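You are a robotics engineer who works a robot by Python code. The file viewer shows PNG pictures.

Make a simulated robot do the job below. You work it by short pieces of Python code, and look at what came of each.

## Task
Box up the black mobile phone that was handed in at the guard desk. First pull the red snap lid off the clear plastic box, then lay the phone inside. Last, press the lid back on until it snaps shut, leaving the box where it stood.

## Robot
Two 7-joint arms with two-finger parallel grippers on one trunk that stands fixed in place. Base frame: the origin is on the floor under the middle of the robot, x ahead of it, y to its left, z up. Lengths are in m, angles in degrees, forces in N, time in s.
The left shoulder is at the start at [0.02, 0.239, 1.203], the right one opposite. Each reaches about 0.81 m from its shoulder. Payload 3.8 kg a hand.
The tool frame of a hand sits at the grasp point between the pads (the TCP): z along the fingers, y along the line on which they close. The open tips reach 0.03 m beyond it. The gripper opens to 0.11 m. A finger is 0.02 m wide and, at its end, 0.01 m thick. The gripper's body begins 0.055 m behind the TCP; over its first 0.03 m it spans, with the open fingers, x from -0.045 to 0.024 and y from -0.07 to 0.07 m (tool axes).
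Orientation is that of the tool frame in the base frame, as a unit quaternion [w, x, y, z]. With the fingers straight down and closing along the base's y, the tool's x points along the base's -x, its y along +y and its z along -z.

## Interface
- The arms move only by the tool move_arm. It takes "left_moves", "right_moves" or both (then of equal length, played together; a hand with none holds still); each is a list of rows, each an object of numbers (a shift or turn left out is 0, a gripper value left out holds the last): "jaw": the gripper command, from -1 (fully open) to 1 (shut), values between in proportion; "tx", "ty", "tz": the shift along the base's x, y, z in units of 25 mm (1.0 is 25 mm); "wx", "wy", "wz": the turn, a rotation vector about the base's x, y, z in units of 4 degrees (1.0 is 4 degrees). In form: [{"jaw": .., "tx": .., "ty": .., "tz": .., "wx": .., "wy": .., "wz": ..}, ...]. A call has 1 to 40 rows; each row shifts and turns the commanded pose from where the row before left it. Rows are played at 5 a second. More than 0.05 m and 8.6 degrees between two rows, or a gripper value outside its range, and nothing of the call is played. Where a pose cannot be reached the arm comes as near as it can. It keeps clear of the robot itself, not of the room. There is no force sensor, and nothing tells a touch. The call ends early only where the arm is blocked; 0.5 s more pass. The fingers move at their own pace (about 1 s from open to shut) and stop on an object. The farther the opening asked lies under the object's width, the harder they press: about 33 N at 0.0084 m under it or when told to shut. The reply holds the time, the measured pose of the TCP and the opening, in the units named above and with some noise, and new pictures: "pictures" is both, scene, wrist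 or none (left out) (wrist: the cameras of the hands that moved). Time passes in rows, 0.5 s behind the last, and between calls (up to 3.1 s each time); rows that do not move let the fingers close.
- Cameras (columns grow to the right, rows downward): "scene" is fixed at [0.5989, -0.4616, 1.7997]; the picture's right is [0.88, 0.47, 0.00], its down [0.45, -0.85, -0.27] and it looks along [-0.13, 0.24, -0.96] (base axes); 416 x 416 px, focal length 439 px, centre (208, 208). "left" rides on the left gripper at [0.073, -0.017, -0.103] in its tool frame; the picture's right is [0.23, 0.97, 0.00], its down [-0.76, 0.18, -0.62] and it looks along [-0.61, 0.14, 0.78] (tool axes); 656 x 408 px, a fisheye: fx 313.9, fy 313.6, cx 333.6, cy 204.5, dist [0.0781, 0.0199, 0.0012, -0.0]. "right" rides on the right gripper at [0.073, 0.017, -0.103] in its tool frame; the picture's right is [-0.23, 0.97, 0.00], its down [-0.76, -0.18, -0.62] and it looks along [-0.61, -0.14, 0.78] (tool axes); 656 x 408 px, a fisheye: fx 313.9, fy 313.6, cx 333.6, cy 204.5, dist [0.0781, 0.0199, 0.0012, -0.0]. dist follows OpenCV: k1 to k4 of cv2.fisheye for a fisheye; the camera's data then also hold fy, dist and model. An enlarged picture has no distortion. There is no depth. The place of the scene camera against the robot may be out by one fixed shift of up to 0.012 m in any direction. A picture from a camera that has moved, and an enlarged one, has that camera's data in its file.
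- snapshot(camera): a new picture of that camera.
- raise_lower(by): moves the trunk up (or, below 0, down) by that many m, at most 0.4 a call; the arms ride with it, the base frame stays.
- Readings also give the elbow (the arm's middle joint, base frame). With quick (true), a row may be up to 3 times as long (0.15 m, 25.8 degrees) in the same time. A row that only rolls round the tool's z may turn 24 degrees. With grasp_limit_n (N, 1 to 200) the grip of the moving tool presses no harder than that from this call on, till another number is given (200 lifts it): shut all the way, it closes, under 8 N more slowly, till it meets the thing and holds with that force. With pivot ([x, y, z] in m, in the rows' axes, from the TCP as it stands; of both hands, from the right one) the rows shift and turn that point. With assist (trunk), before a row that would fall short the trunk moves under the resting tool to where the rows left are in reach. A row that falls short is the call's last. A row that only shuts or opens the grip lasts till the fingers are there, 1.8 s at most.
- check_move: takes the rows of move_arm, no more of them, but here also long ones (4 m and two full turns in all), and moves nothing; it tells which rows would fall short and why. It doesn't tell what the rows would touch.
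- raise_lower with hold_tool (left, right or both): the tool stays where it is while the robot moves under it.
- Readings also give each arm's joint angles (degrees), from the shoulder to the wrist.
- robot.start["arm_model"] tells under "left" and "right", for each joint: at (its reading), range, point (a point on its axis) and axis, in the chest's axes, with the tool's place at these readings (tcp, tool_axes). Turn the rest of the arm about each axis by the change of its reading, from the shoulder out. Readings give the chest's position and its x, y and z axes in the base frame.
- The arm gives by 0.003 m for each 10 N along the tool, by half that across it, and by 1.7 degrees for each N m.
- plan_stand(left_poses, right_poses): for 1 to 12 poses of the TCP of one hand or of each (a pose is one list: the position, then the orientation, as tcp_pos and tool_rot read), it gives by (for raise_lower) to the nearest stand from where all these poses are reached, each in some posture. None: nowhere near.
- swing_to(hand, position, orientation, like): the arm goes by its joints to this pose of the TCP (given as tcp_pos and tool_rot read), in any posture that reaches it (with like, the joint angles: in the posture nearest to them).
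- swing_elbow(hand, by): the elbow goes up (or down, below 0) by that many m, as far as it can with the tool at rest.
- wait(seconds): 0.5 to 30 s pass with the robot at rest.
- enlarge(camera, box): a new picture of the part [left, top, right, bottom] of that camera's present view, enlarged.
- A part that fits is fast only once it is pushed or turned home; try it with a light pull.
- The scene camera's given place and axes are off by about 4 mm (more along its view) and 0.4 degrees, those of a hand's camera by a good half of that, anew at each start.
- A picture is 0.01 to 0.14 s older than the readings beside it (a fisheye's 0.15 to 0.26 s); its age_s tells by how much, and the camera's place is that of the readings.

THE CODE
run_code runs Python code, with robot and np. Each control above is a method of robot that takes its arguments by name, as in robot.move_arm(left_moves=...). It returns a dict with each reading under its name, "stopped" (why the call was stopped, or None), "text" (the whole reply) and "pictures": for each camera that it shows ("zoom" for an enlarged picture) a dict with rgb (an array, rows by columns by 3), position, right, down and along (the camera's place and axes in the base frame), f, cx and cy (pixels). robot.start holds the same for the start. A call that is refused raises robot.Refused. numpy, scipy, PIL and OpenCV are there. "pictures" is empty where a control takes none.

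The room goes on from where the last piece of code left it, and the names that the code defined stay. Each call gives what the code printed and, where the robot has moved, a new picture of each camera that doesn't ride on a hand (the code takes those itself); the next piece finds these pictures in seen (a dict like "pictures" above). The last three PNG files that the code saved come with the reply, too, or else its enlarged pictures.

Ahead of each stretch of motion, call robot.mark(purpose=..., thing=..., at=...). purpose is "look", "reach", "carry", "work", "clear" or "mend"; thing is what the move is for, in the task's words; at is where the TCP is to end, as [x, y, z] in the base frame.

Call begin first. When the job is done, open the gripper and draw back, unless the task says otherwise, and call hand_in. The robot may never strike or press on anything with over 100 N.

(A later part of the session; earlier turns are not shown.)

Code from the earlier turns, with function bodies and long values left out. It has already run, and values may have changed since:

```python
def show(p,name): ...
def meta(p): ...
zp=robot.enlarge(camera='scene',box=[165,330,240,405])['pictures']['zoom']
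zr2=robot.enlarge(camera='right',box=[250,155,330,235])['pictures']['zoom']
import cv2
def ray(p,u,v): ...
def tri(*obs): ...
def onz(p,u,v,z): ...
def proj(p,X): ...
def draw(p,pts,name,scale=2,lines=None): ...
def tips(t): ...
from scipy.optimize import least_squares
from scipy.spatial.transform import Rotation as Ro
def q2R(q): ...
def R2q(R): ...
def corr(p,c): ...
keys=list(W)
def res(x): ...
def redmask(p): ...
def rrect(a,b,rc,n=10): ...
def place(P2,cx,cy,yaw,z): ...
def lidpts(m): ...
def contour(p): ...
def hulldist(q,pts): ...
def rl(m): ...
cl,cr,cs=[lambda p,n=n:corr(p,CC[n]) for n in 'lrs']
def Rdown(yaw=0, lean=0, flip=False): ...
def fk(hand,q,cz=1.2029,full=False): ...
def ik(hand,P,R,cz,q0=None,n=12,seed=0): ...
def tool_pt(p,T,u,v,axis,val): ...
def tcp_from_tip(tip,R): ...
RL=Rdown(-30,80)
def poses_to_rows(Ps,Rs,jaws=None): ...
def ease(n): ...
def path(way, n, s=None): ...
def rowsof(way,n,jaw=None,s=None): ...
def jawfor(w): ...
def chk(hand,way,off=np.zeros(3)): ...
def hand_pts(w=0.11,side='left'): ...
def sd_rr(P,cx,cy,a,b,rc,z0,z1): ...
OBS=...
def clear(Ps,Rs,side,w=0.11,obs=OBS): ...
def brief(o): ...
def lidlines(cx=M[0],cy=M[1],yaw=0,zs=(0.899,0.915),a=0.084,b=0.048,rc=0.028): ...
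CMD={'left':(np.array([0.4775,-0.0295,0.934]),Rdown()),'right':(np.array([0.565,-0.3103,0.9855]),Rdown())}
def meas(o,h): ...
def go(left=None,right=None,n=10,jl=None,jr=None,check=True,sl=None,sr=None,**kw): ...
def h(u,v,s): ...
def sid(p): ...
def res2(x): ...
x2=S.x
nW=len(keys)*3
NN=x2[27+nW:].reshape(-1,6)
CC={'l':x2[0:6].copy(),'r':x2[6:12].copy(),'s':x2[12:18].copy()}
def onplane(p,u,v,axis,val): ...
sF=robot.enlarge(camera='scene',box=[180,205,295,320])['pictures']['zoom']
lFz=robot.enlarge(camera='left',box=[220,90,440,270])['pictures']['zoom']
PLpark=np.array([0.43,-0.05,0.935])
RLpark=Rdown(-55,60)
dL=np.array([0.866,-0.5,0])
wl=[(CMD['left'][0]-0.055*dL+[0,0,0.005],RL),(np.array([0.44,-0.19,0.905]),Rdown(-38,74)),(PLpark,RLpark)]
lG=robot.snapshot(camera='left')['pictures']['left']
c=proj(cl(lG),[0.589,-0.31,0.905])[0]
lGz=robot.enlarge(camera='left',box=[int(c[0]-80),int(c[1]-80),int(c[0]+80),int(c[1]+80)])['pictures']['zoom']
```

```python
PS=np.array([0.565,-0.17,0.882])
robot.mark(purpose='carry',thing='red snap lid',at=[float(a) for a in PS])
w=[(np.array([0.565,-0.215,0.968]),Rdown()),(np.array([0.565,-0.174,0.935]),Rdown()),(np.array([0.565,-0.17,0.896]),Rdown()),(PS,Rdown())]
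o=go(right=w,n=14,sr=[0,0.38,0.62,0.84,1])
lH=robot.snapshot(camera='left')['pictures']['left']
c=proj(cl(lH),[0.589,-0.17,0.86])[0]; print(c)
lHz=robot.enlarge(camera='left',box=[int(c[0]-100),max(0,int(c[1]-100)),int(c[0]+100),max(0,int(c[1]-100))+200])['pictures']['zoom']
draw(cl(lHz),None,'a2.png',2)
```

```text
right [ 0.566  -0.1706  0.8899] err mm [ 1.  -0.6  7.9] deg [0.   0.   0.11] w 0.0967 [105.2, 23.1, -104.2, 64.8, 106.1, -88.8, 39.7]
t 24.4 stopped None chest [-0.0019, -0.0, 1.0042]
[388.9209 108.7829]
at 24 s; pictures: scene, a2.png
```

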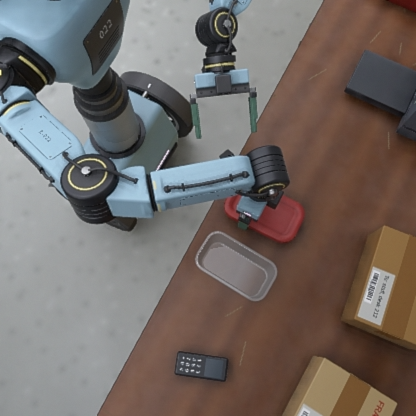

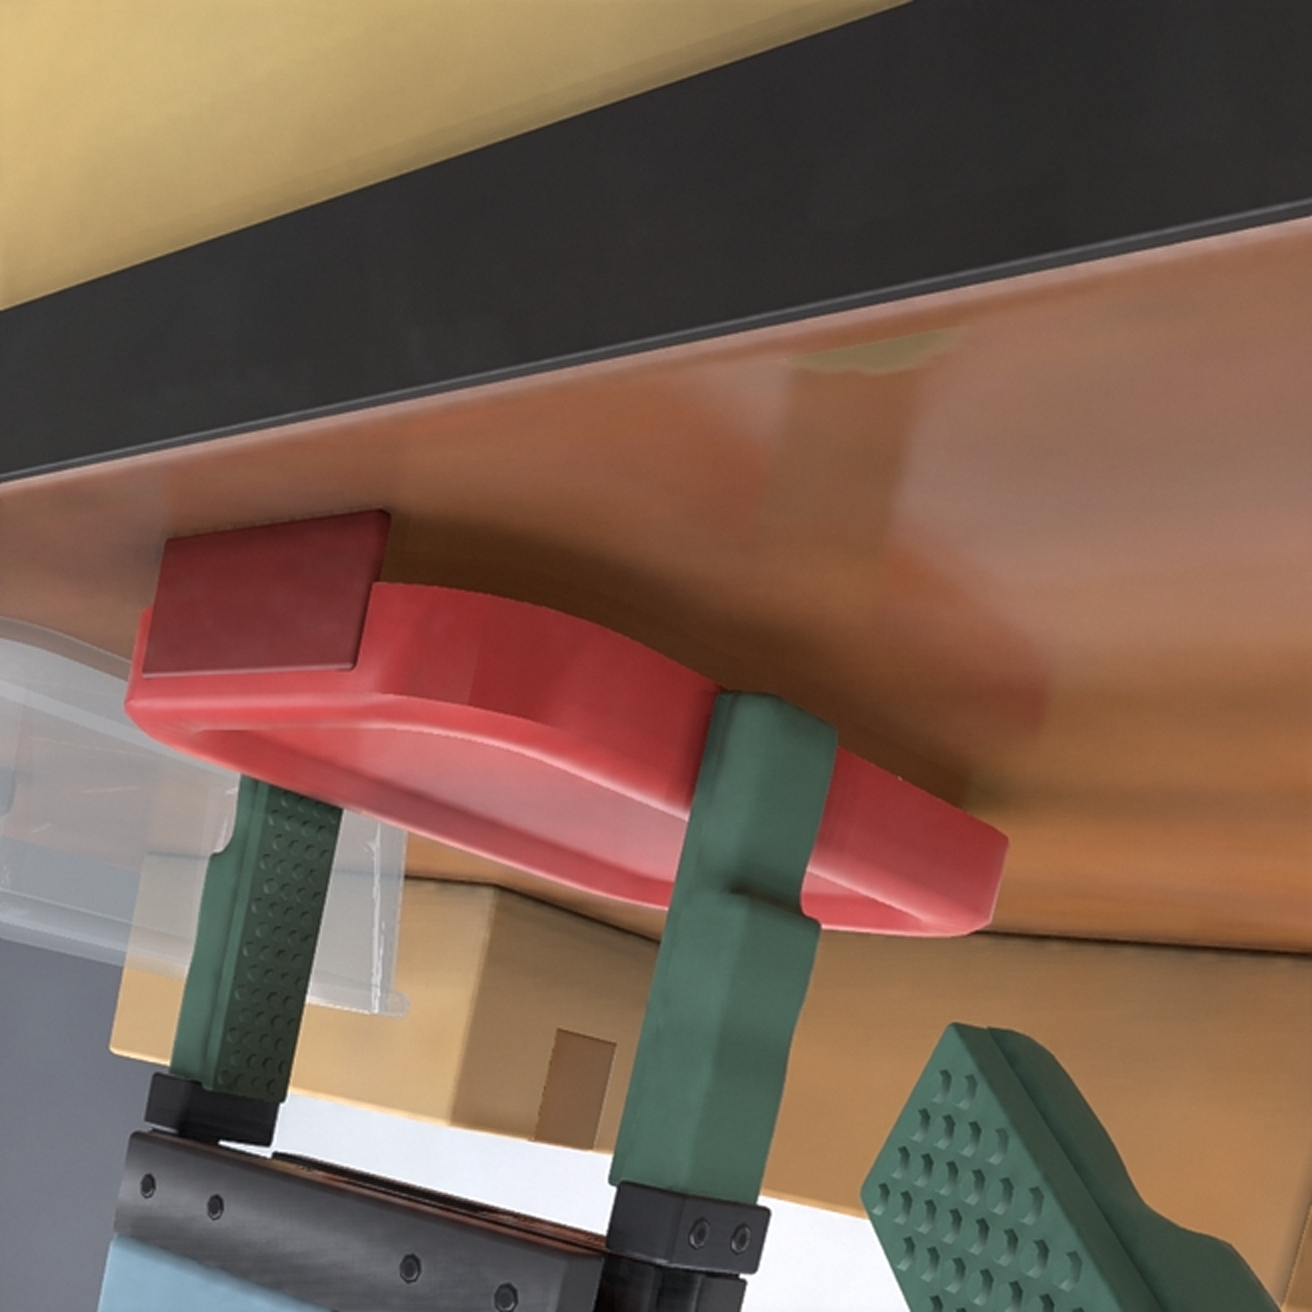

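```python
sH=robot.enlarge(camera='scene',box=[186,215,286,315])['pictures']['zoom']
sH1=robot.enlarge(camera='scene',box=[188,220,258,290])['pictures']['zoom']
sH2=robot.enlarge(camera='scene',box=[218,240,288,310])['pictures']['zoom']
rH=robot.snapshot(camera='right')['pictures']['right']
rHz=robot.enlarge(camera='right',box=[180,0,460,280])['pictures']['zoom']
draw(cs(sH),None,'a1.png',3); draw(cr(rH),None,'a2.png',2)
```

```text
at 24 s; pictures: a1.png, a2.png
```

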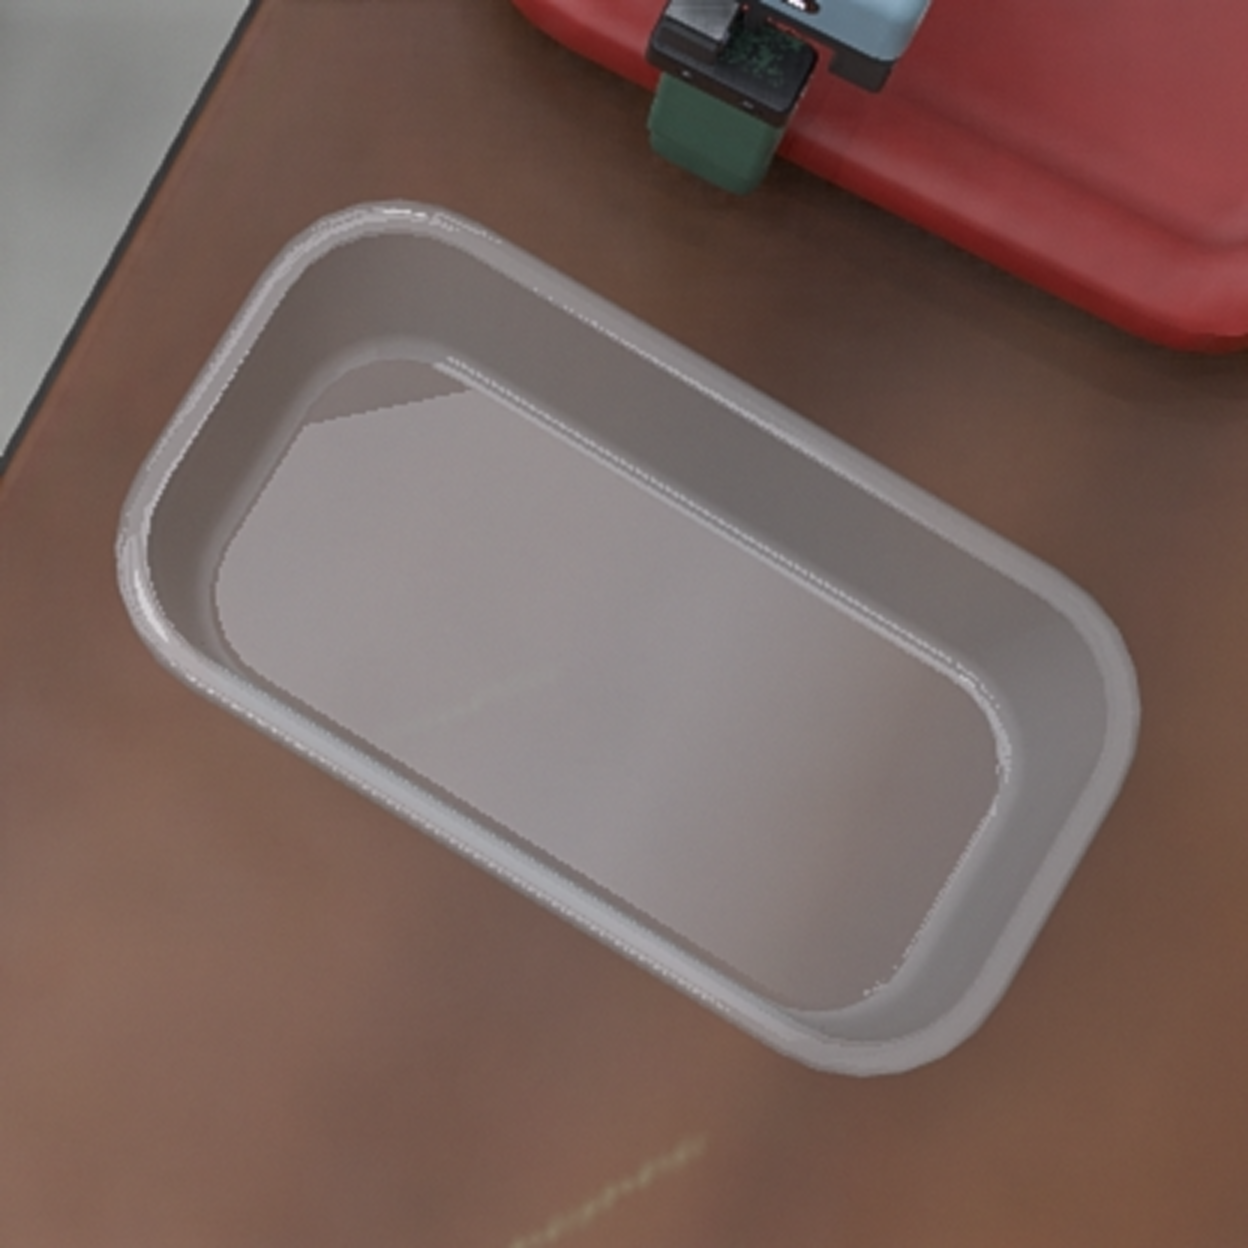

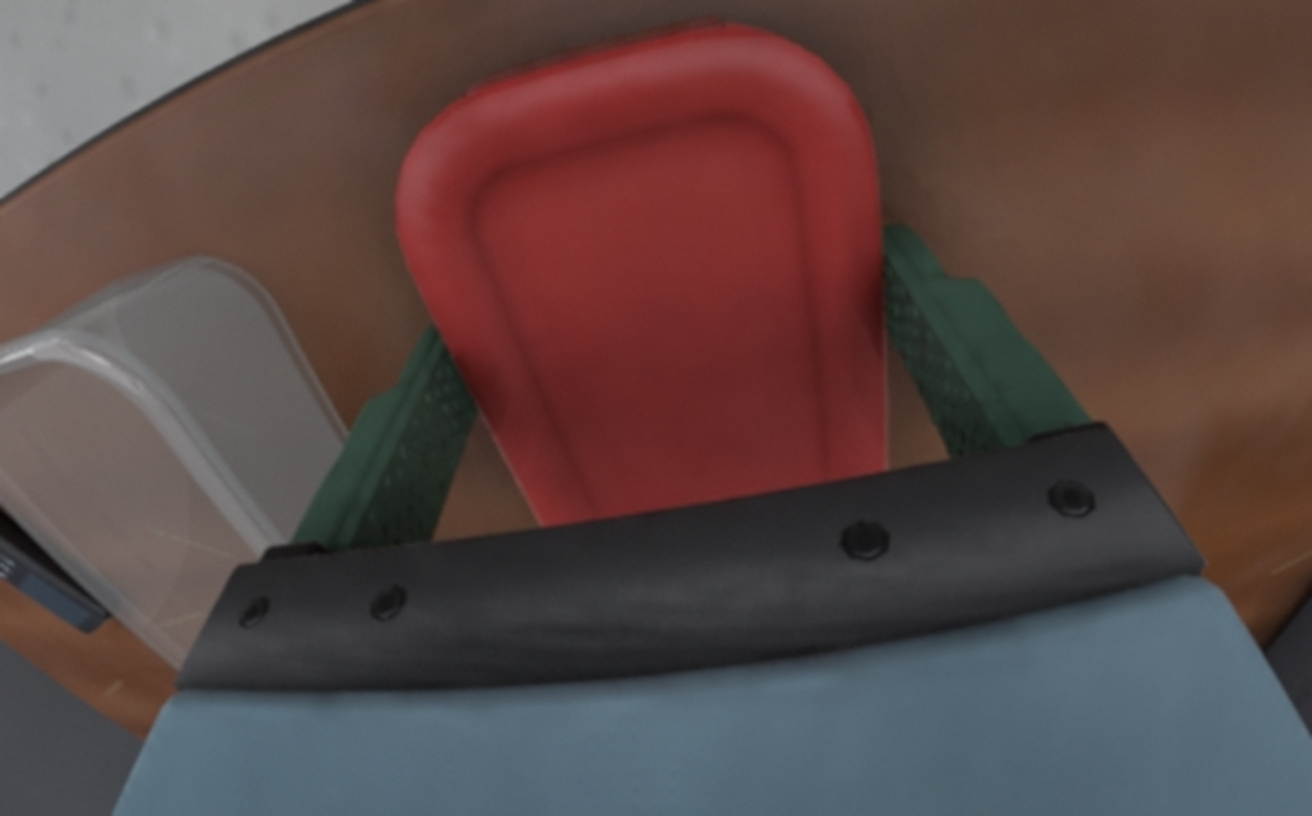

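```python
def greymask(p,thr=0.80):
    a=cv2.GaussianBlur(p['rgb'].astype(np.float32),(0,0),0.7); R,G,B=a[...,0],a[...,1],a[...,2]
    m=((B>thr*R)&(R>60)&(G<1.1*R)).astype(np.uint8)
    m=cv2.morphologyEx(m,cv2.MORPH_OPEN,np.ones((3,3),np.uint8))
    n,lab,st,ce=cv2.connectedComponentsWithStats(m); k=1+np.argmax(st[1:,4]); return (lab==k).astype(np.uint8)
def gcont(p,thr=0.8): return max(cv2.findContours(greymask(p,thr),cv2.RETR_EXTERNAL,cv2.CHAIN_APPROX_NONE)[0],key=len)[:,0].astype(float)[::4]
pl=cl(lGz)
print('rim z: top',[onplane(pl,*h(*uv,2),0,xx) for uv,xx in [((200,610),0.513),((1088,800),0.665)]],'bottom',[onplane(pl,*h(*uv,2),0,xx) for uv,xx in [((203,574),0.513),((1090,770),0.665)]])
print('floor', onplane(pl,*h(750,322,2),1,-0.278),onplane(pl,*h(740,348,2),1,-0.279))
def fitrim(p,c,m0=[0.589,-0.315,-0.07,0.08,0.045,0.025],zs=(0.9065,0.911)):
    def f(m):
        P=np.vstack([place(rrect(*m[3:6]),m[0],m[1],m[2],zz) for zz in zs]); return hulldist(proj(p,P),c)+0.5
    S=least_squares(f,m0,loss='soft_l1',x_scale=0.001); return S.x,np.abs(S.fun).mean()
B,e=fitrim(cs(sH),gcont(sH)); print(B,np.degrees(B[2]),e)
def tobox(P,B=B):
    c,s_=np.cos(B[2]),np.sin(B[2]); d=P[:2]-B[:2]; return np.array([c*d[0]+s_*d[1],-s_*d[0]+c*d[1]])
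print('inner rim',[tobox(onz(cs(sH),*h(*uv,3),0.911)) for uv in [(760,423),(520,840),(200,440),(1050,855)]])
print('floor',[tobox(onz(cs(sH),*h(*uv,3),0.853)) for uv in [(700,522),(500,817),(260,495),(950,890)]])
draw(cs(sH),None,'a1.png',3,lidlines(B[0],B[1],B[2],(0.9065,0.911),*B[3:6]))
draw(pl,None,'a2.png',2,lidlines(B[0],B[1],B[2],(0.9065,0.911),*B[3:6])+lidlines(B[0],B[1],B[2],(0.85,),0.071,0.036,0.018))
```

```text
rim z: top [array([ 0.513 , -0.3443,  0.9078]), array([ 0.665 , -0.2817,  0.9073])] bottom [array([ 0.513 , -0.3453,  0.9018]), array([ 0.665 , -0.2828,  0.9016])]
floor [ 0.5657 -0.278   0.8471] [ 0.5654 -0.279   0.8512]
[ 0.5898 -0.3143 -0.068   0.081   0.045   0.026 ] -3.895333364031337 0.2500424888637439
inner rim [array([0.0017, 0.0403]), array([ 0.003 , -0.0383]), array([-0.0748, -0.0101]), array([0.0765, 0.0041])]
floor [array([0.0004, 0.0319]), array([-0.0029, -0.0299]), array([-0.067 , -0.0041]), array([ 0.0686, -0.0002])]
at 24 s; pictures: a1.png, a2.png
```

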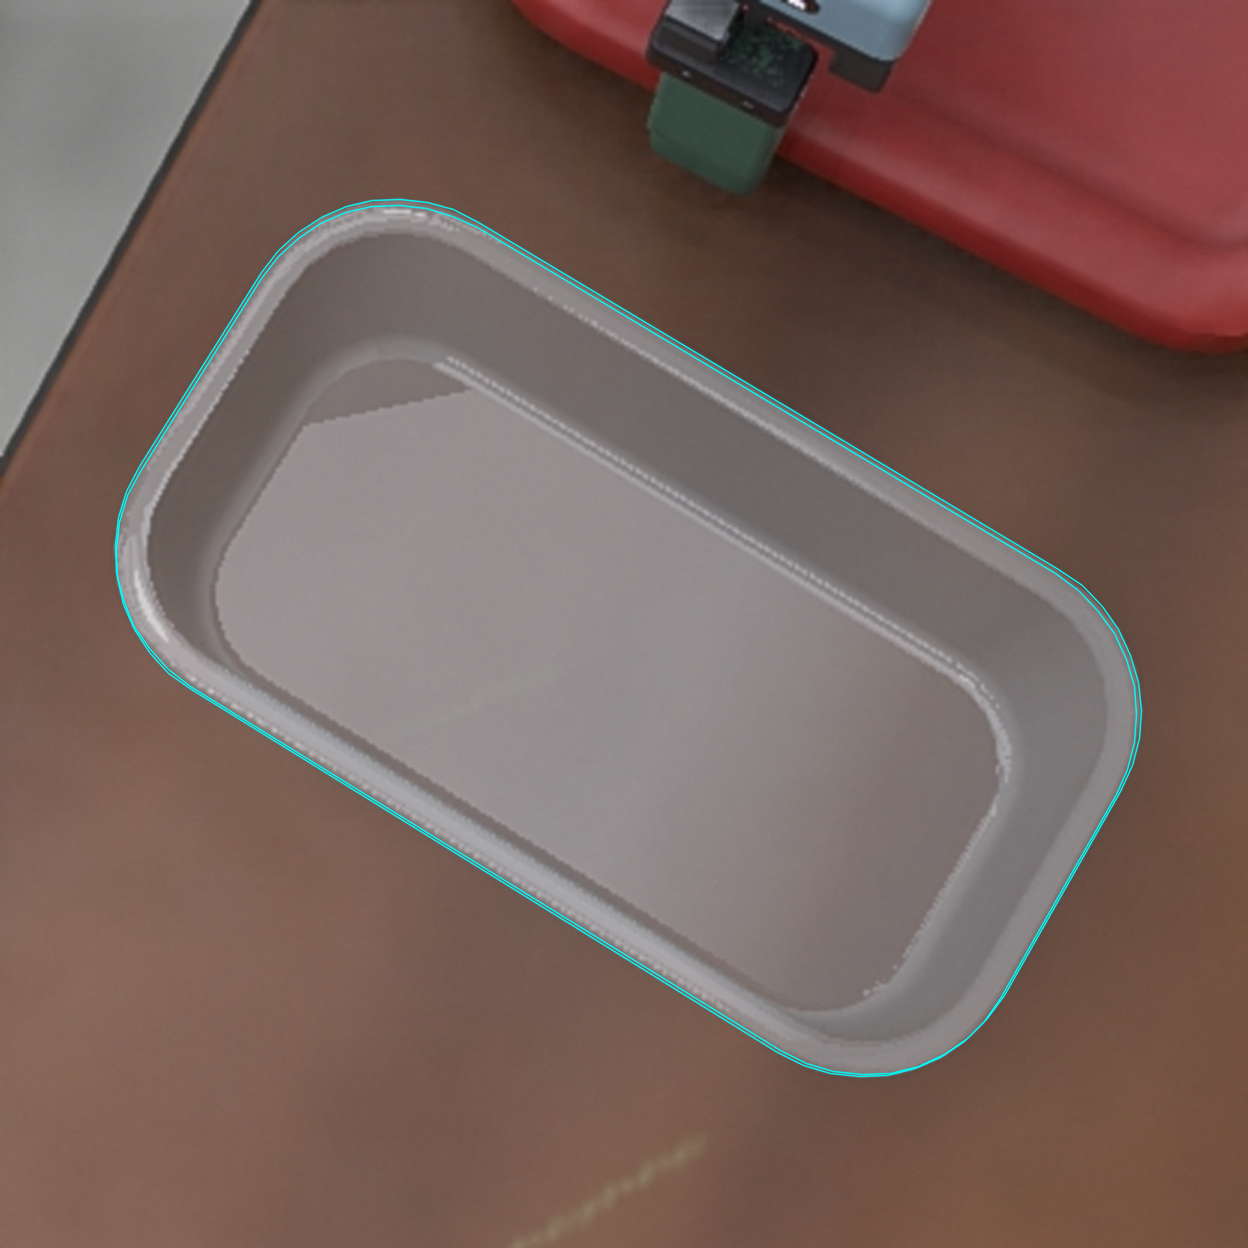

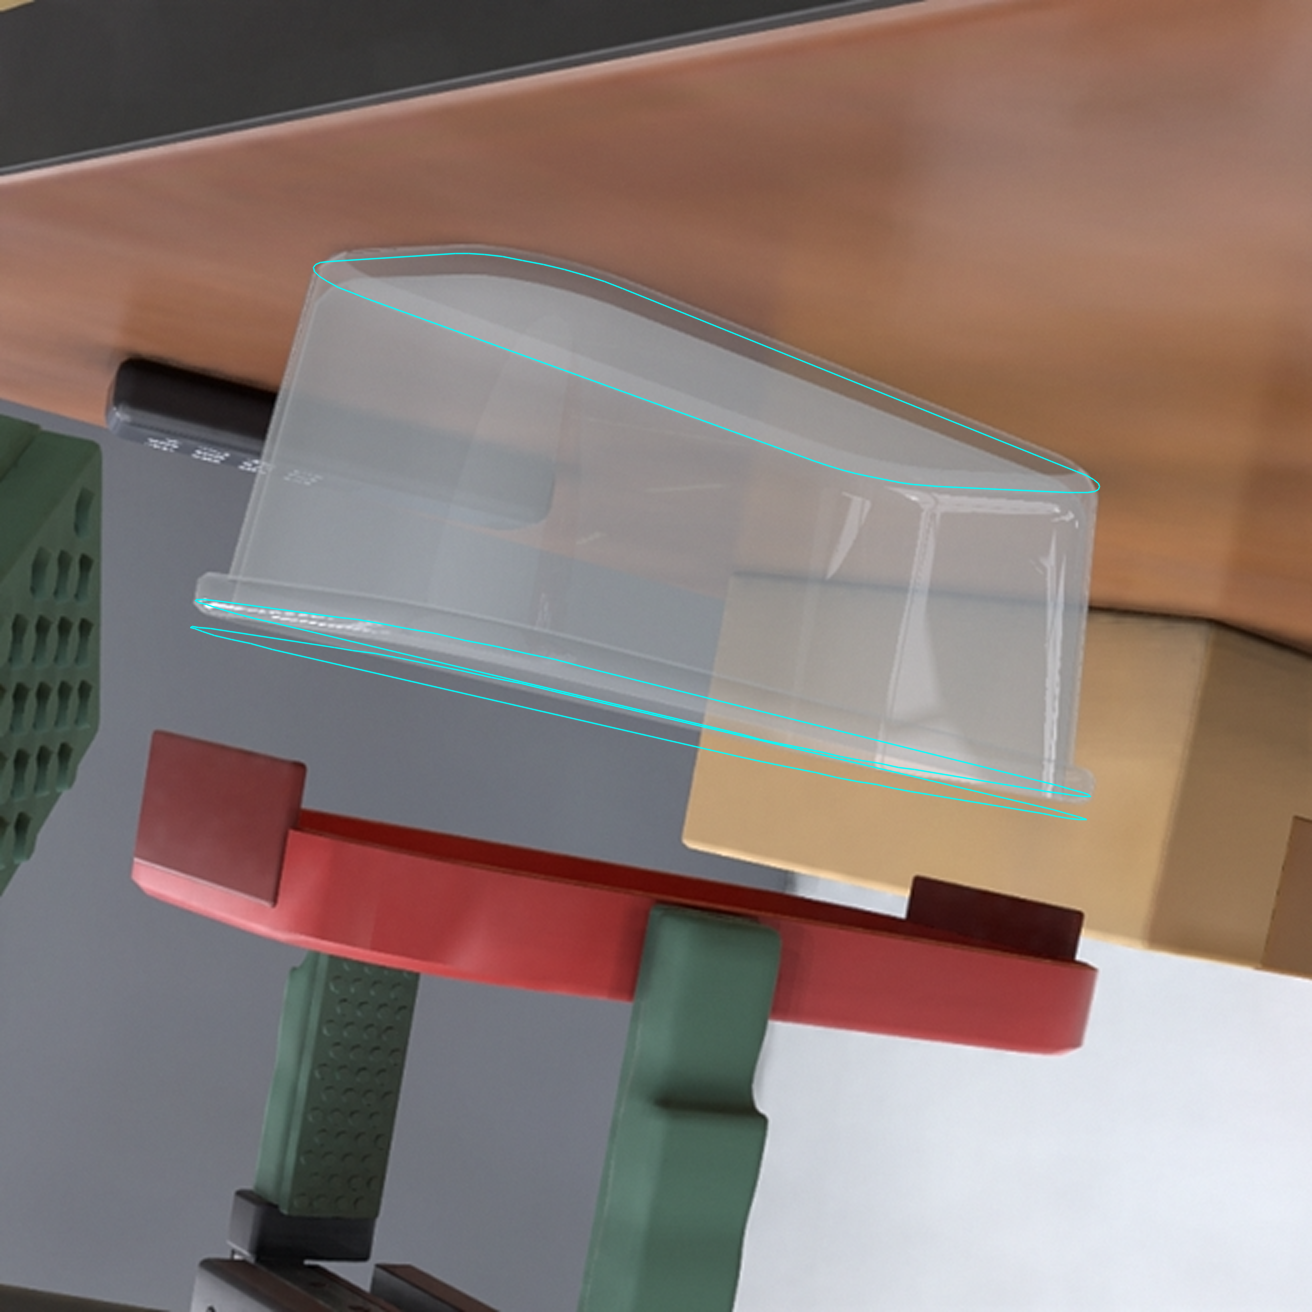

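```python
def darkcont(p):
    a=cv2.GaussianBlur(p['rgb'].astype(np.float32),(0,0),0.7); R,G,B_=a[...,0],a[...,1],a[...,2]
    m=((R-B_)<0.18*R+2).astype(np.uint8)
    m=cv2.morphologyEx(m,cv2.MORPH_CLOSE,np.ones((5,5),np.uint8))
    n,lab,st,ce=cv2.connectedComponentsWithStats(m); k=1+np.argmax(st[1:,4])
    return max(cv2.findContours((lab==k).astype(np.uint8),cv2.RETR_EXTERNAL,cv2.CHAIN_APPROX_NONE)[0],key=len)[:,0].astype(float)[::5]
def phonepts(m,z0=0.8495,z1=0.8658):
    cx,cy,yaw,a,b,rc,e=m; P=[]
    for t in np.radians([0,30,60,90]):
        d=e*(1-np.cos(t)); rr=rrect(a-d,b-d,max(rc-d,0.0005),5)
        P+= [place(rr,cx,cy,yaw,z1-e+e*np.sin(t)),place(rr,cx,cy,yaw,z0+e-e*np.sin(t))]
    return np.vstack(P)
VP=[(cs(zp),darkcont(zp)),(corr(zr2,CC['r']+NN[0]),darkcont(zr2))]
def fp(m): return np.r_[np.concatenate([hulldist(proj(p,phonepts(m)),c)+0.5 for p,c in VP]),(m[6]-0.003)/0.001,(m[5]-0.004)/0.001]
S3=least_squares(fp,[0.62,-0.52,0.354,0.052,0.023,0.004,0.003],loss='soft_l1',x_scale=0.001); PH=S3.x; print(PH,np.degrees(PH[2]),np.abs(S3.fun).mean())
for i,(p,c) in enumerate(VP): draw(p,None,f'a{i+1}.png',2 if i==0 else 1.5,lidlines(PH[0],PH[1],PH[2],(0.8525,0.8628),*PH[3:6]))
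yp=np.degrees(PH[2])-90; yb=np.degrees(B[2])-90
for lean in (18,20,22,24):
    Rp=Rdown(yp,lean); Rb=Rdown(yb,lean); tp=np.array([PH[0],PH[1],0.8555]); tb=np.array([B[0],B[1]-0.005,0.8595])
    way=[CMD['right'],([0.565,-0.17,0.96],Rdown()),([0.57,-0.33,0.99],Rdown(-35,10)),(tcp_from_tip(tp-0.05*Rp[:,2],Rp),Rp),(tcp_from_tip(tp,Rp),Rp),(tcp_from_tip(tp-0.09*Rp[:,2],Rp),Rp),
        (tcp_from_tip(tb+[0,0.005,0.075],Rb),Rb),(tcp_from_tip(tb,Rb),Rb),(tcp_from_tip(tb+[0,0.01,0.075],Rb),Rb),([0.589,-0.17,0.95],Rdown())]
    print(lean,chk('right',way), ik('right',tcp_from_tip(tp,Rp),Rp,1.004,q0=[110,35,-110,35,105,-80,60],n=1)[0])
```

```text
[ 0.6211 -0.5216  0.3498  0.0518  0.0221  0.0024  0.0084] 20.040063580624775 2.5735054598058533
18 every row is in reach (np.float64(9.625351594416864e-08), array([  99.336 ,   29.6611, -109.2405,   19.825 ,   90.9322,  -83.5377,   59.6561]))
20 every row is in reach (np.float64(4.30707467125152e-09), array([  99.5245,   33.1022, -105.356 ,   27.9026,   84.6251,  -83.6   ,   64.5905]))
22 every row is in reach (np.float64(1.971570011826032e-07), array([ 101.0658,   34.7633, -109.3555,   33.1497,   85.4306,  -82.116 ,   68.1967]))
24 every row is in reach (np.float64(1.4065489031353147), array([ 102.1305,   35.1518, -112.5135,   35.7097,   85.8337,  -80.9303,   70.3986]))
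at 24 s; pictures: scene, a1.png, a2.png
```

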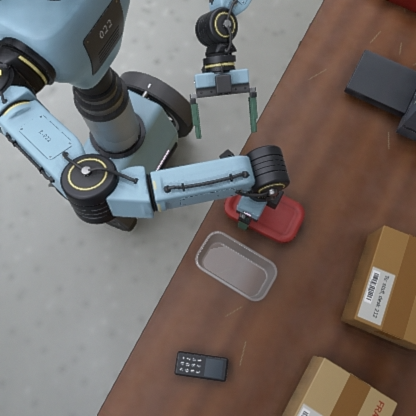

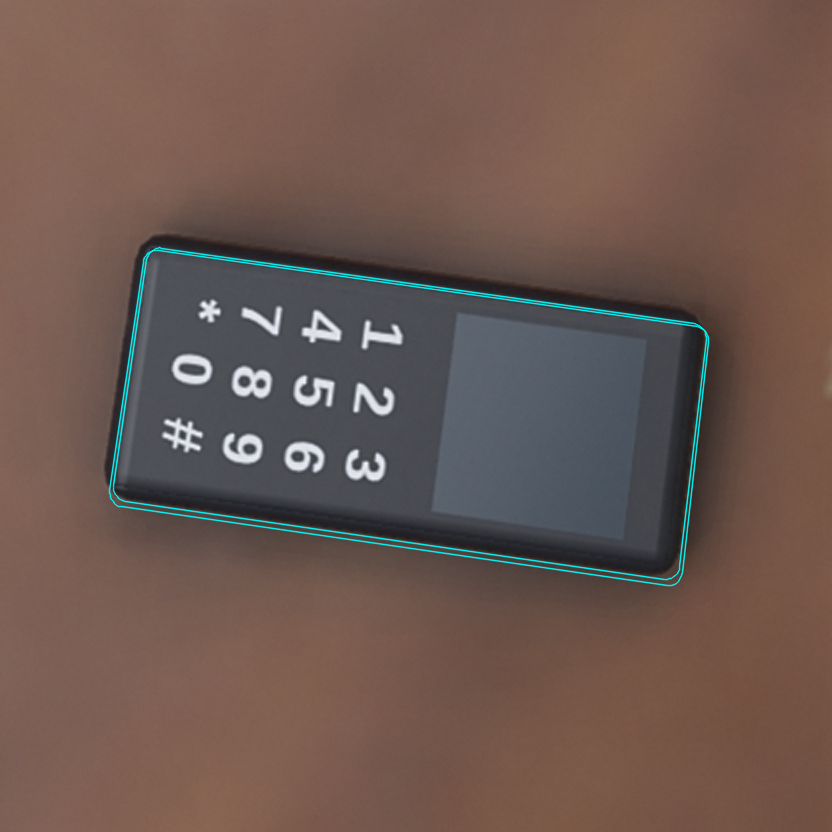

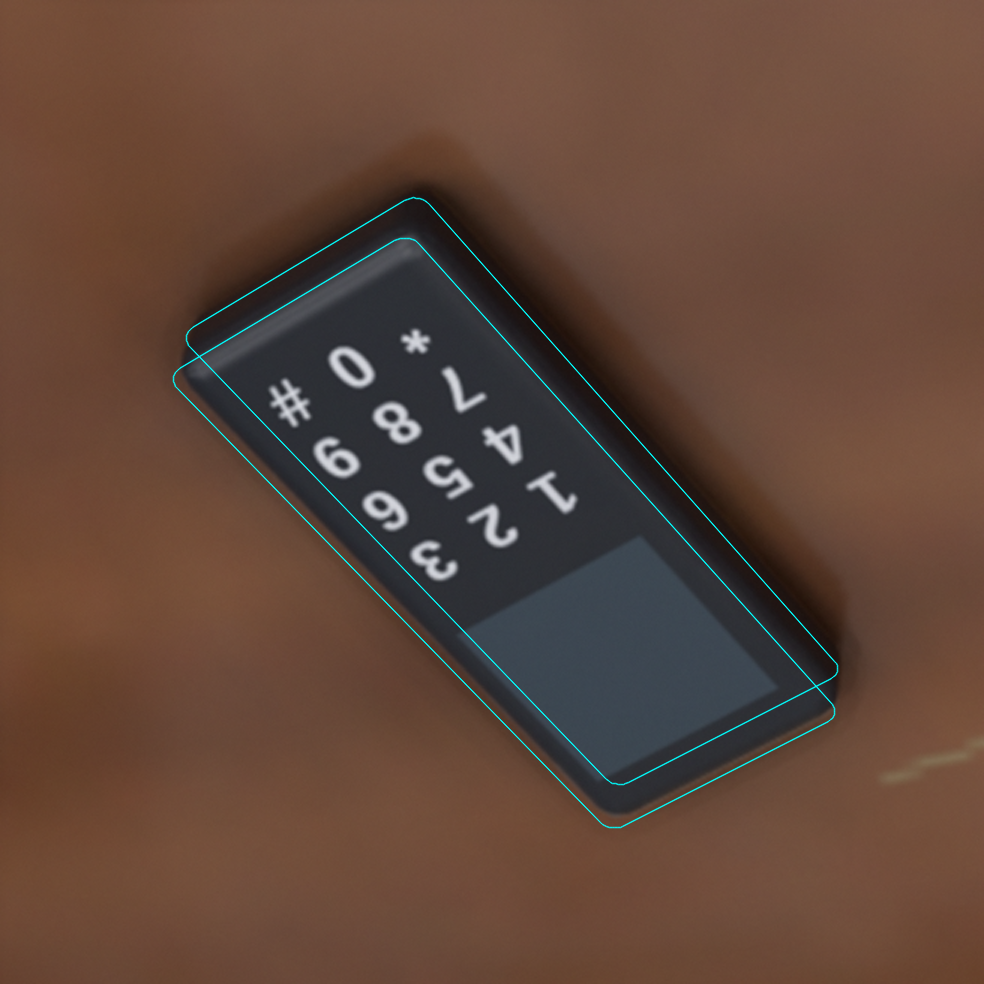

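```python
E=[onz(cs(zp),*h(*uv,2),0.859) for uv in [(120,370),(693,450),(420,270),(390,537)]]
yaw=np.radians(20.2); ua=np.array([np.cos(yaw),np.sin(yaw),0]); ub=np.array([-np.sin(yaw),np.cos(yaw),0])
print('len',(E[1]-E[0])@ua,'wid',(E[2]-E[3])@ub)
PHc=ua*((E[0]+E[1])@ua/2)+ub*((E[2]+E[3])@ub/2); print(PHc)
LEAN=21; Rp=Rdown(20.2-90,LEAN); tp=np.array([PHc[0],PHc[1],0.8555])
Phov=tcp_from_tip(tp-0.028*Rp[:,2],Rp)
OB2={'desk':OBS['desk'],'rim':(B[0],B[1],0.084,0.051,0.025,0.85,0.911),'lid':(0.589,-0.17,0.085,0.048,0.025,0.85,0.877)}
w=[(np.array([0.565,-0.172,0.93]),Rdown()),(np.array([0.566,-0.215,0.972]),Rdown(-9,2)),(np.array([0.58,-0.40,0.975]),Rdown(-52,15)),(tcp_from_tip(tp-0.06*Rp[:,2],Rp),Rp),(Phov,Rp)]
st=(np.array([0.565,-0.17,0.8897]),Rdown())
print(clear(*path([st]+w,20),'right',obs=OB2))
robot.mark(purpose='clear',thing='red snap lid',at=[0.565,-0.17,0.89])
o=robot.move_arm(right_moves=[{'tz':0.0077/0.025},{},{'jaw':-1}]); CMD['right']=st; print(o['right_tcp_pos'],o['right_gripper_width'])
robot.mark(purpose='reach',thing='black mobile phone',at=[float(a) for a in tcp_from_tip(tp,Rp)])
o=go(right=w,n=20)
rI=robot.snapshot(camera='right')['pictures']['right']
rIz=robot.enlarge(camera='right',box=[185,20,485,320])['pictures']['zoom']
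LP=lidlines(PHc[0],PHc[1],yaw,(0.8525,0.8628),0.0522,0.023,0.004)
draw(cr(rI),None,'a1.png',2,LP); draw(cr(rIz),None,'a2.png',2,LP)
```

```text
len 0.10474918852323573 wid 0.04591626505156986
[ 0.6197 -0.5202  0.    ]
{('f+', 'desk'): (0.0097, 0), ('f+', 'lid'): (0.0067, 1), ('f-', 'desk'): (0.0097, 0), ('f-', 'rim'): (0.0198, 4), ('f-', 'lid'): (0.007, 0)}
[0.5657, -0.1709, 0.8894] 0.1098
right [ 0.6117 -0.5016  0.9087] err mm [-0.8 -1.  -0.9] deg [ 0.08 -0.11  0.12] w 0.1098 [105.5, 35.0, -113.2, 35.7, 89.2, -84.4, 68.8]
t 29.7 stopped None chest [-0.0001, 0.0003, 1.0016]
at 30 s; pictures: scene, a1.png, a2.png
```

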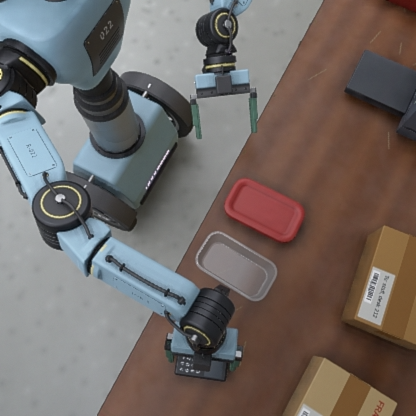

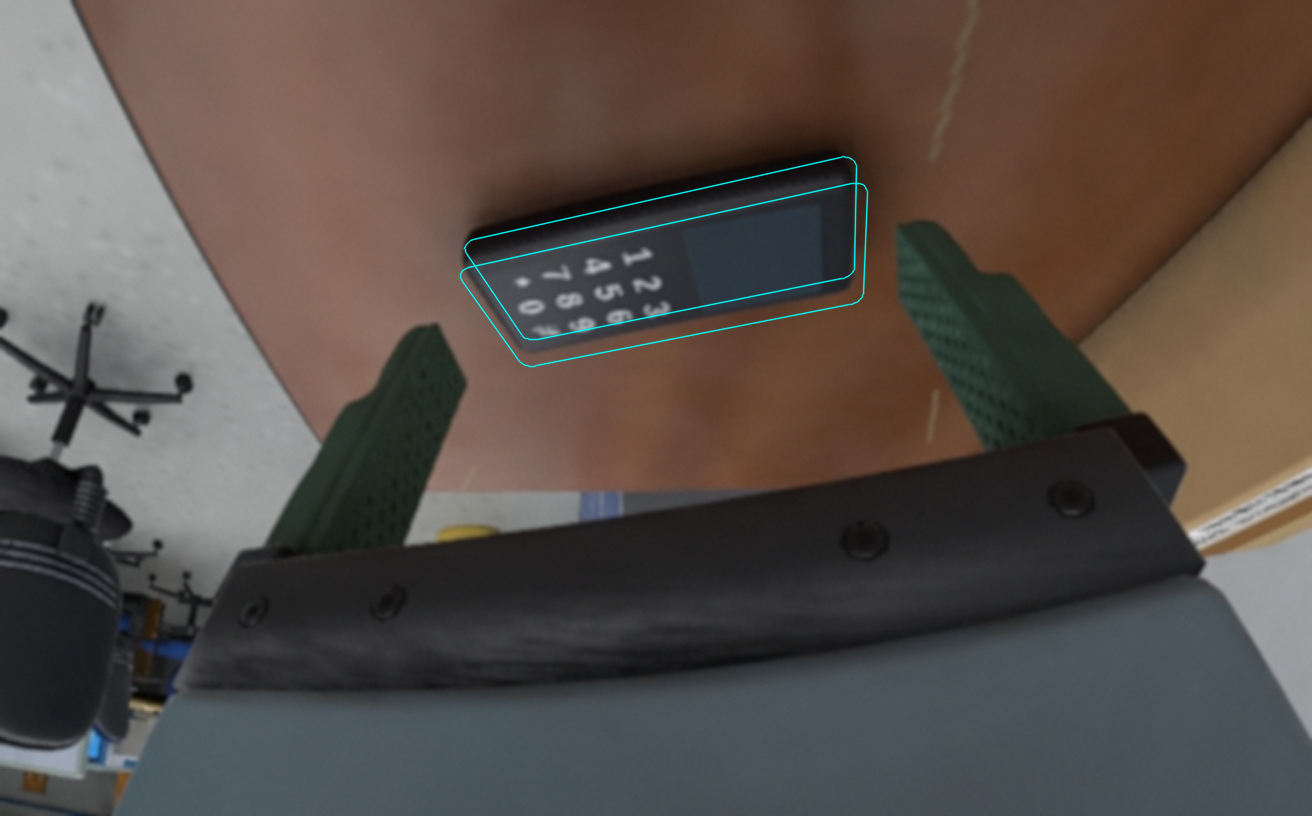

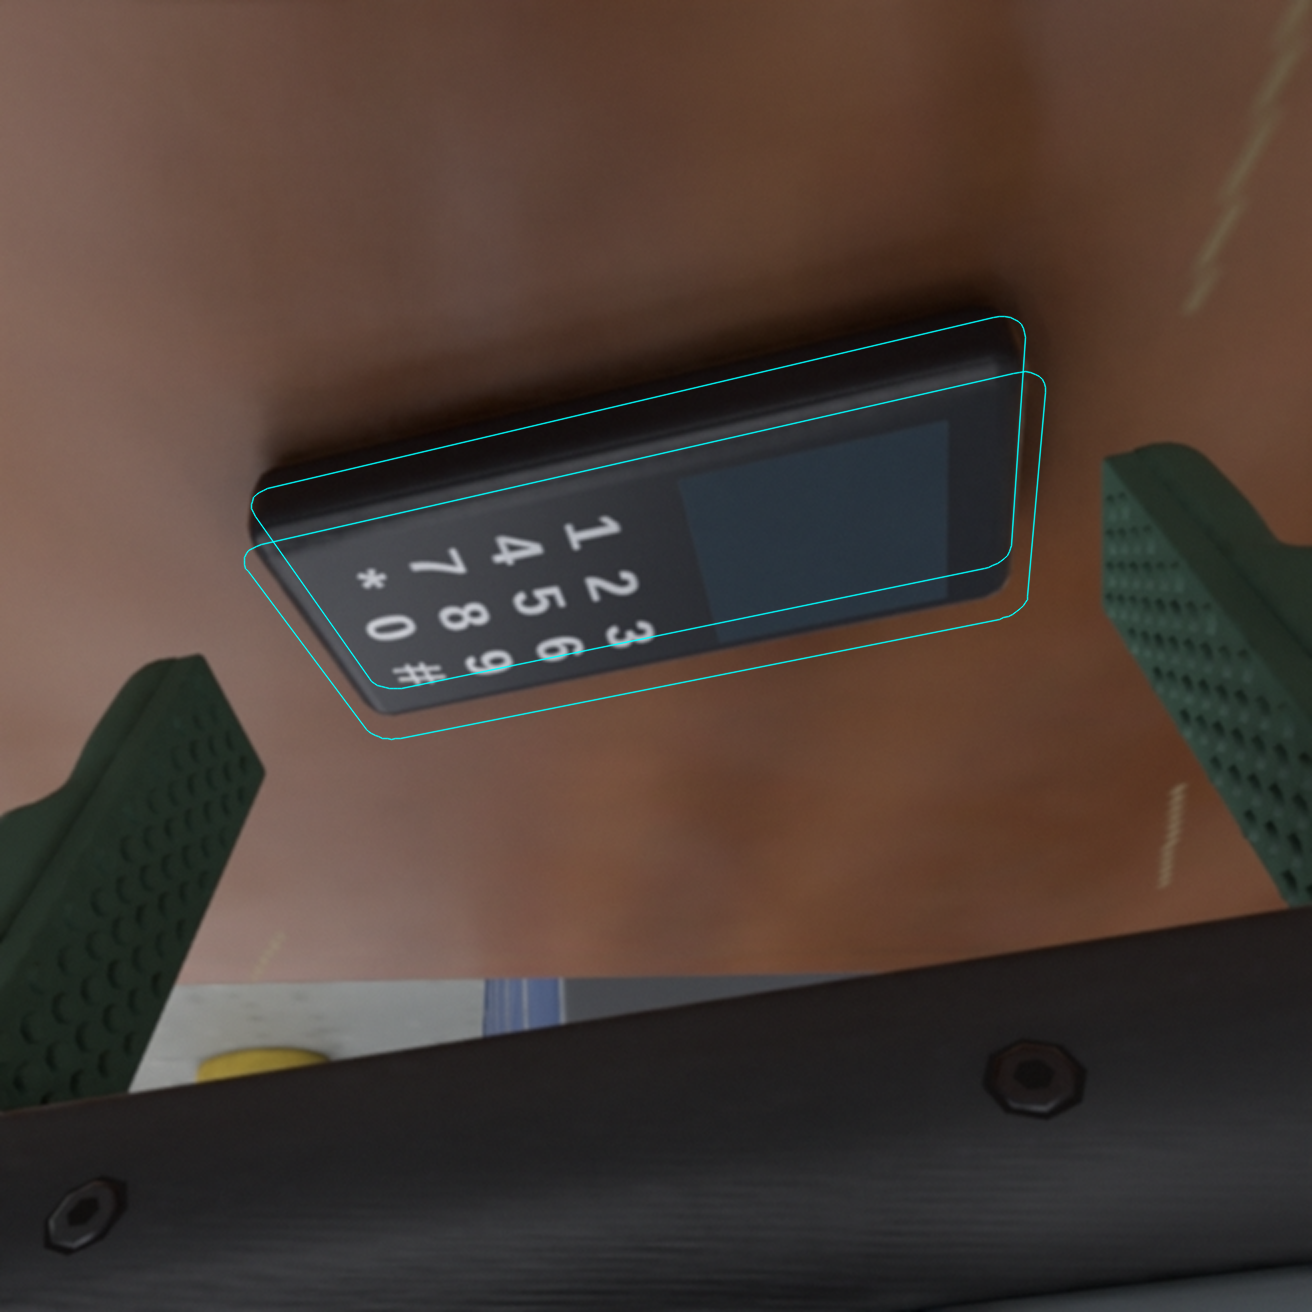

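```python
Xw={k:P for k,P in zip(keys,x2[27:27+nW].reshape(-1,3))}
obsI={'p1':(678,478),'p2':(949,419),'p3':(947,596),'p4':(720,642),'p5':(391,628),'p6':(372,579),'d3':None}
TI=meas(o,'right')
def pnp(p,obs,c0):
    def f(c): 
        return np.r_[np.concatenate([proj(corr(p,c0+c),P)[0]-uv for P,uv in obs])/0.7,c[:3]/0.004,c[3:]/np.radians(0.3)]
    S=least_squares(f,np.zeros(6),x_scale=0.001); return S.x,S.fun
ob=[(Xw[k],np.array(h(*uv,2))) for k,uv in obsI.items() if uv]
c,f_=pnp(rIz,ob,CC['r']); print(c[:3]*1000,np.degrees(c[3:]),f_.round(1))
print('scratch d3',proj(corr(rIz,CC['r']+c),Xw['d3'])*2, 'nominal',proj(cr(rIz),Xw['d3'])*2)
pI=corr(rIz,CC['r']+c)
# fingers' pose from the same picture
def fingerpose(p,T0,obs):
    def f(d):
        R=Ro.from_rotvec(d[3:]).as_matrix()@T0[1]
        return np.r_[np.concatenate([proj(p,T0[0]+d[:3]+R@np.array(P))[0]-uv for P,uv in obs])/1.0,d[:3]/0.005,d[3:]/np.radians(0.3)]
    S=least_squares(f,np.zeros(6),x_scale=0.001); return (T0[0]+S.x[:3],Ro.from_rotvec(S.x[3:]).as_matrix()@T0[1]),S.fun
w_,zt,yt,ya,yb_,zs,xs=x2[18:25]
fo=[((w_,-yt,zt),h(202,652,2)),((-w_,-yt,zt),h(267,772,2)),((w_,yt,zt),h(1102,456,2)),((-w_,yt,zt),h(1102,606,2)),((xs,yb_,zs),h(1035,1077,2)),((xs,-yb_,zs),h(85,1214,2))]
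T,f_=fingerpose(pI,TI,fo); print(T[0],'cmd',CMD['right'][0],f_.round(1))
tgt=tcp_from_tip(tp,Rp); print('delta to go, tool frame',Rp.T@(tgt-T[0]),' base',tgt-T[0])
T2,f_=fingerpose(cr(rIz),TI,fo); print('with nominal cam',T2[0],TI[0])
draw(pI,None,'a2.png',2,LP)
```

```text
[ 0.6919  3.5151 -2.7191] [-0.1057  0.0796 -0.0512] [ 0.6  0.1 -0.8 -0.2  0.3  0.3  0.6 -0.2 -0.4  0.1 -0.2 -0.   0.2  0.9 -0.7 -0.4  0.3 -0.2]
scratch d3 [[1190.628   311.7918]] nominal [[1206.652   331.5527]]
[ 0.612  -0.4993  0.9126] cmd [ 0.6125 -0.5006  0.9096] [-0.5  0.1 -0.3  0.1  0.6  0.2  0.2 -0.2 -0.2  0.1  0.2 -0.2  0.1  0.5  0.8 -0.2  0.6  0.1]
delta to go, tool frame [-0.0003  0.0001  0.0313]  base [ 0.004  -0.0107 -0.0291]
with nominal cam [ 0.6115 -0.4998  0.9079] [ 0.6117 -0.5016  0.9087]
at 30 s; pictures: a2.png
```

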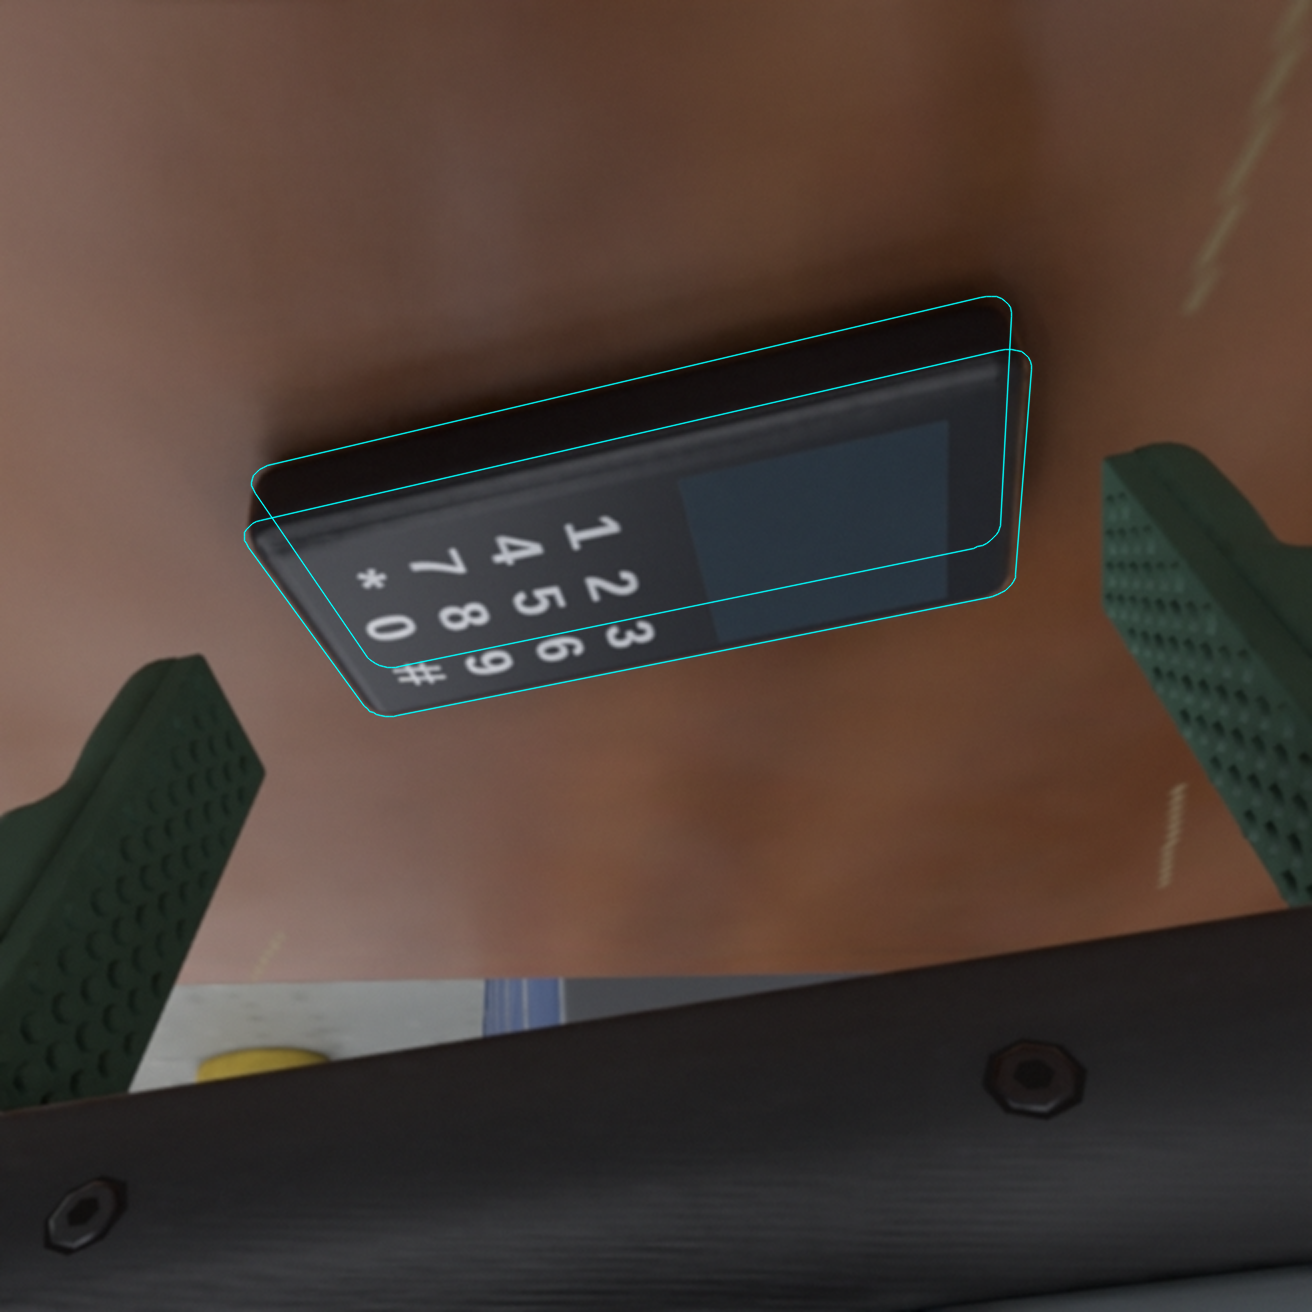

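```python
rJz=robot.enlarge(camera='right',box=[185,20,485,320])['pictures']['zoom']; print(meta(rJz),meta(rIz))
g0=cv2.cvtColor(rIz['rgb'],cv2.COLOR_RGB2GRAY); g1=cv2.cvtColor(rJz['rgb'],cv2.COLOR_RGB2GRAY)
def track(p0,p1,pts,win=41):
    g0=cv2.cvtColor(p0['rgb'],cv2.COLOR_RGB2GRAY); g1=cv2.cvtColor(p1['rgb'],cv2.COLOR_RGB2GRAY)
    q,st_,_=cv2.calcOpticalFlowPyrLK(g0,g1,np.array(pts,np.float32).reshape(-1,1,2),None,winSize=(win,win),maxLevel=3); return q[:,0]
q=track(rIz,rJz,[uv for _,uv in ob]); print(q-np.array([uv for _,uv in ob]))
c,f_=pnp(rJz,[(P,uv) for (P,_),uv in zip(ob,q)],CC['r']); print(c[:3]*1000,np.degrees(c[3:]))
T,f_=fingerpose(corr(rJz,CC['r']+c),TI,fo); print(T[0],'cmd',CMD['right'][0]); print('delta to go, tool frame',Rp.T@(tgt-T[0]))
draw(cr(rJz),None,'a2.png',1.5,LP)
```

```text
{'position': array([ 0.5914, -0.3965,  0.9781]), 'right': array([0.9871, 0.1381, 0.0807]), 'down': array([ 0.0027, -0.5189,  0.8548]), 'along': array([ 0.1599, -0.8436, -0.5126]), 'f': 588.3, 'cx': 324.4, 'cy': 410.7, 'age_s': 0.228} {'position': array([ 0.5914, -0.3965,  0.9781]), 'right': array([0.9871, 0.1381, 0.0807]), 'down': array([ 0.0027, -0.5189,  0.8548]), 'along': array([ 0.1599, -0.8436, -0.5126]), 'f': 588.3, 'cx': 324.4, 'cy': 410.7, 'age_s': 0.228}
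[[ 0.7719 -0.166 ]
 [ 1.2342  0.0462]
 [ 0.8153 -0.5525]
 [ 0.4782 -0.5211]
 [ 0.0128 -0.0309]
 [-0.0415 -0.1163]]
[ 0.3406  3.0452 -2.3278] [-0.2515  0.1472 -0.0327]
[ 0.6118 -0.4996  0.9122] cmd [ 0.6125 -0.5006  0.9096]
delta to go, tool frame [-0.0002  0.0003  0.0308]
at 30 s; pictures: a2.png
```

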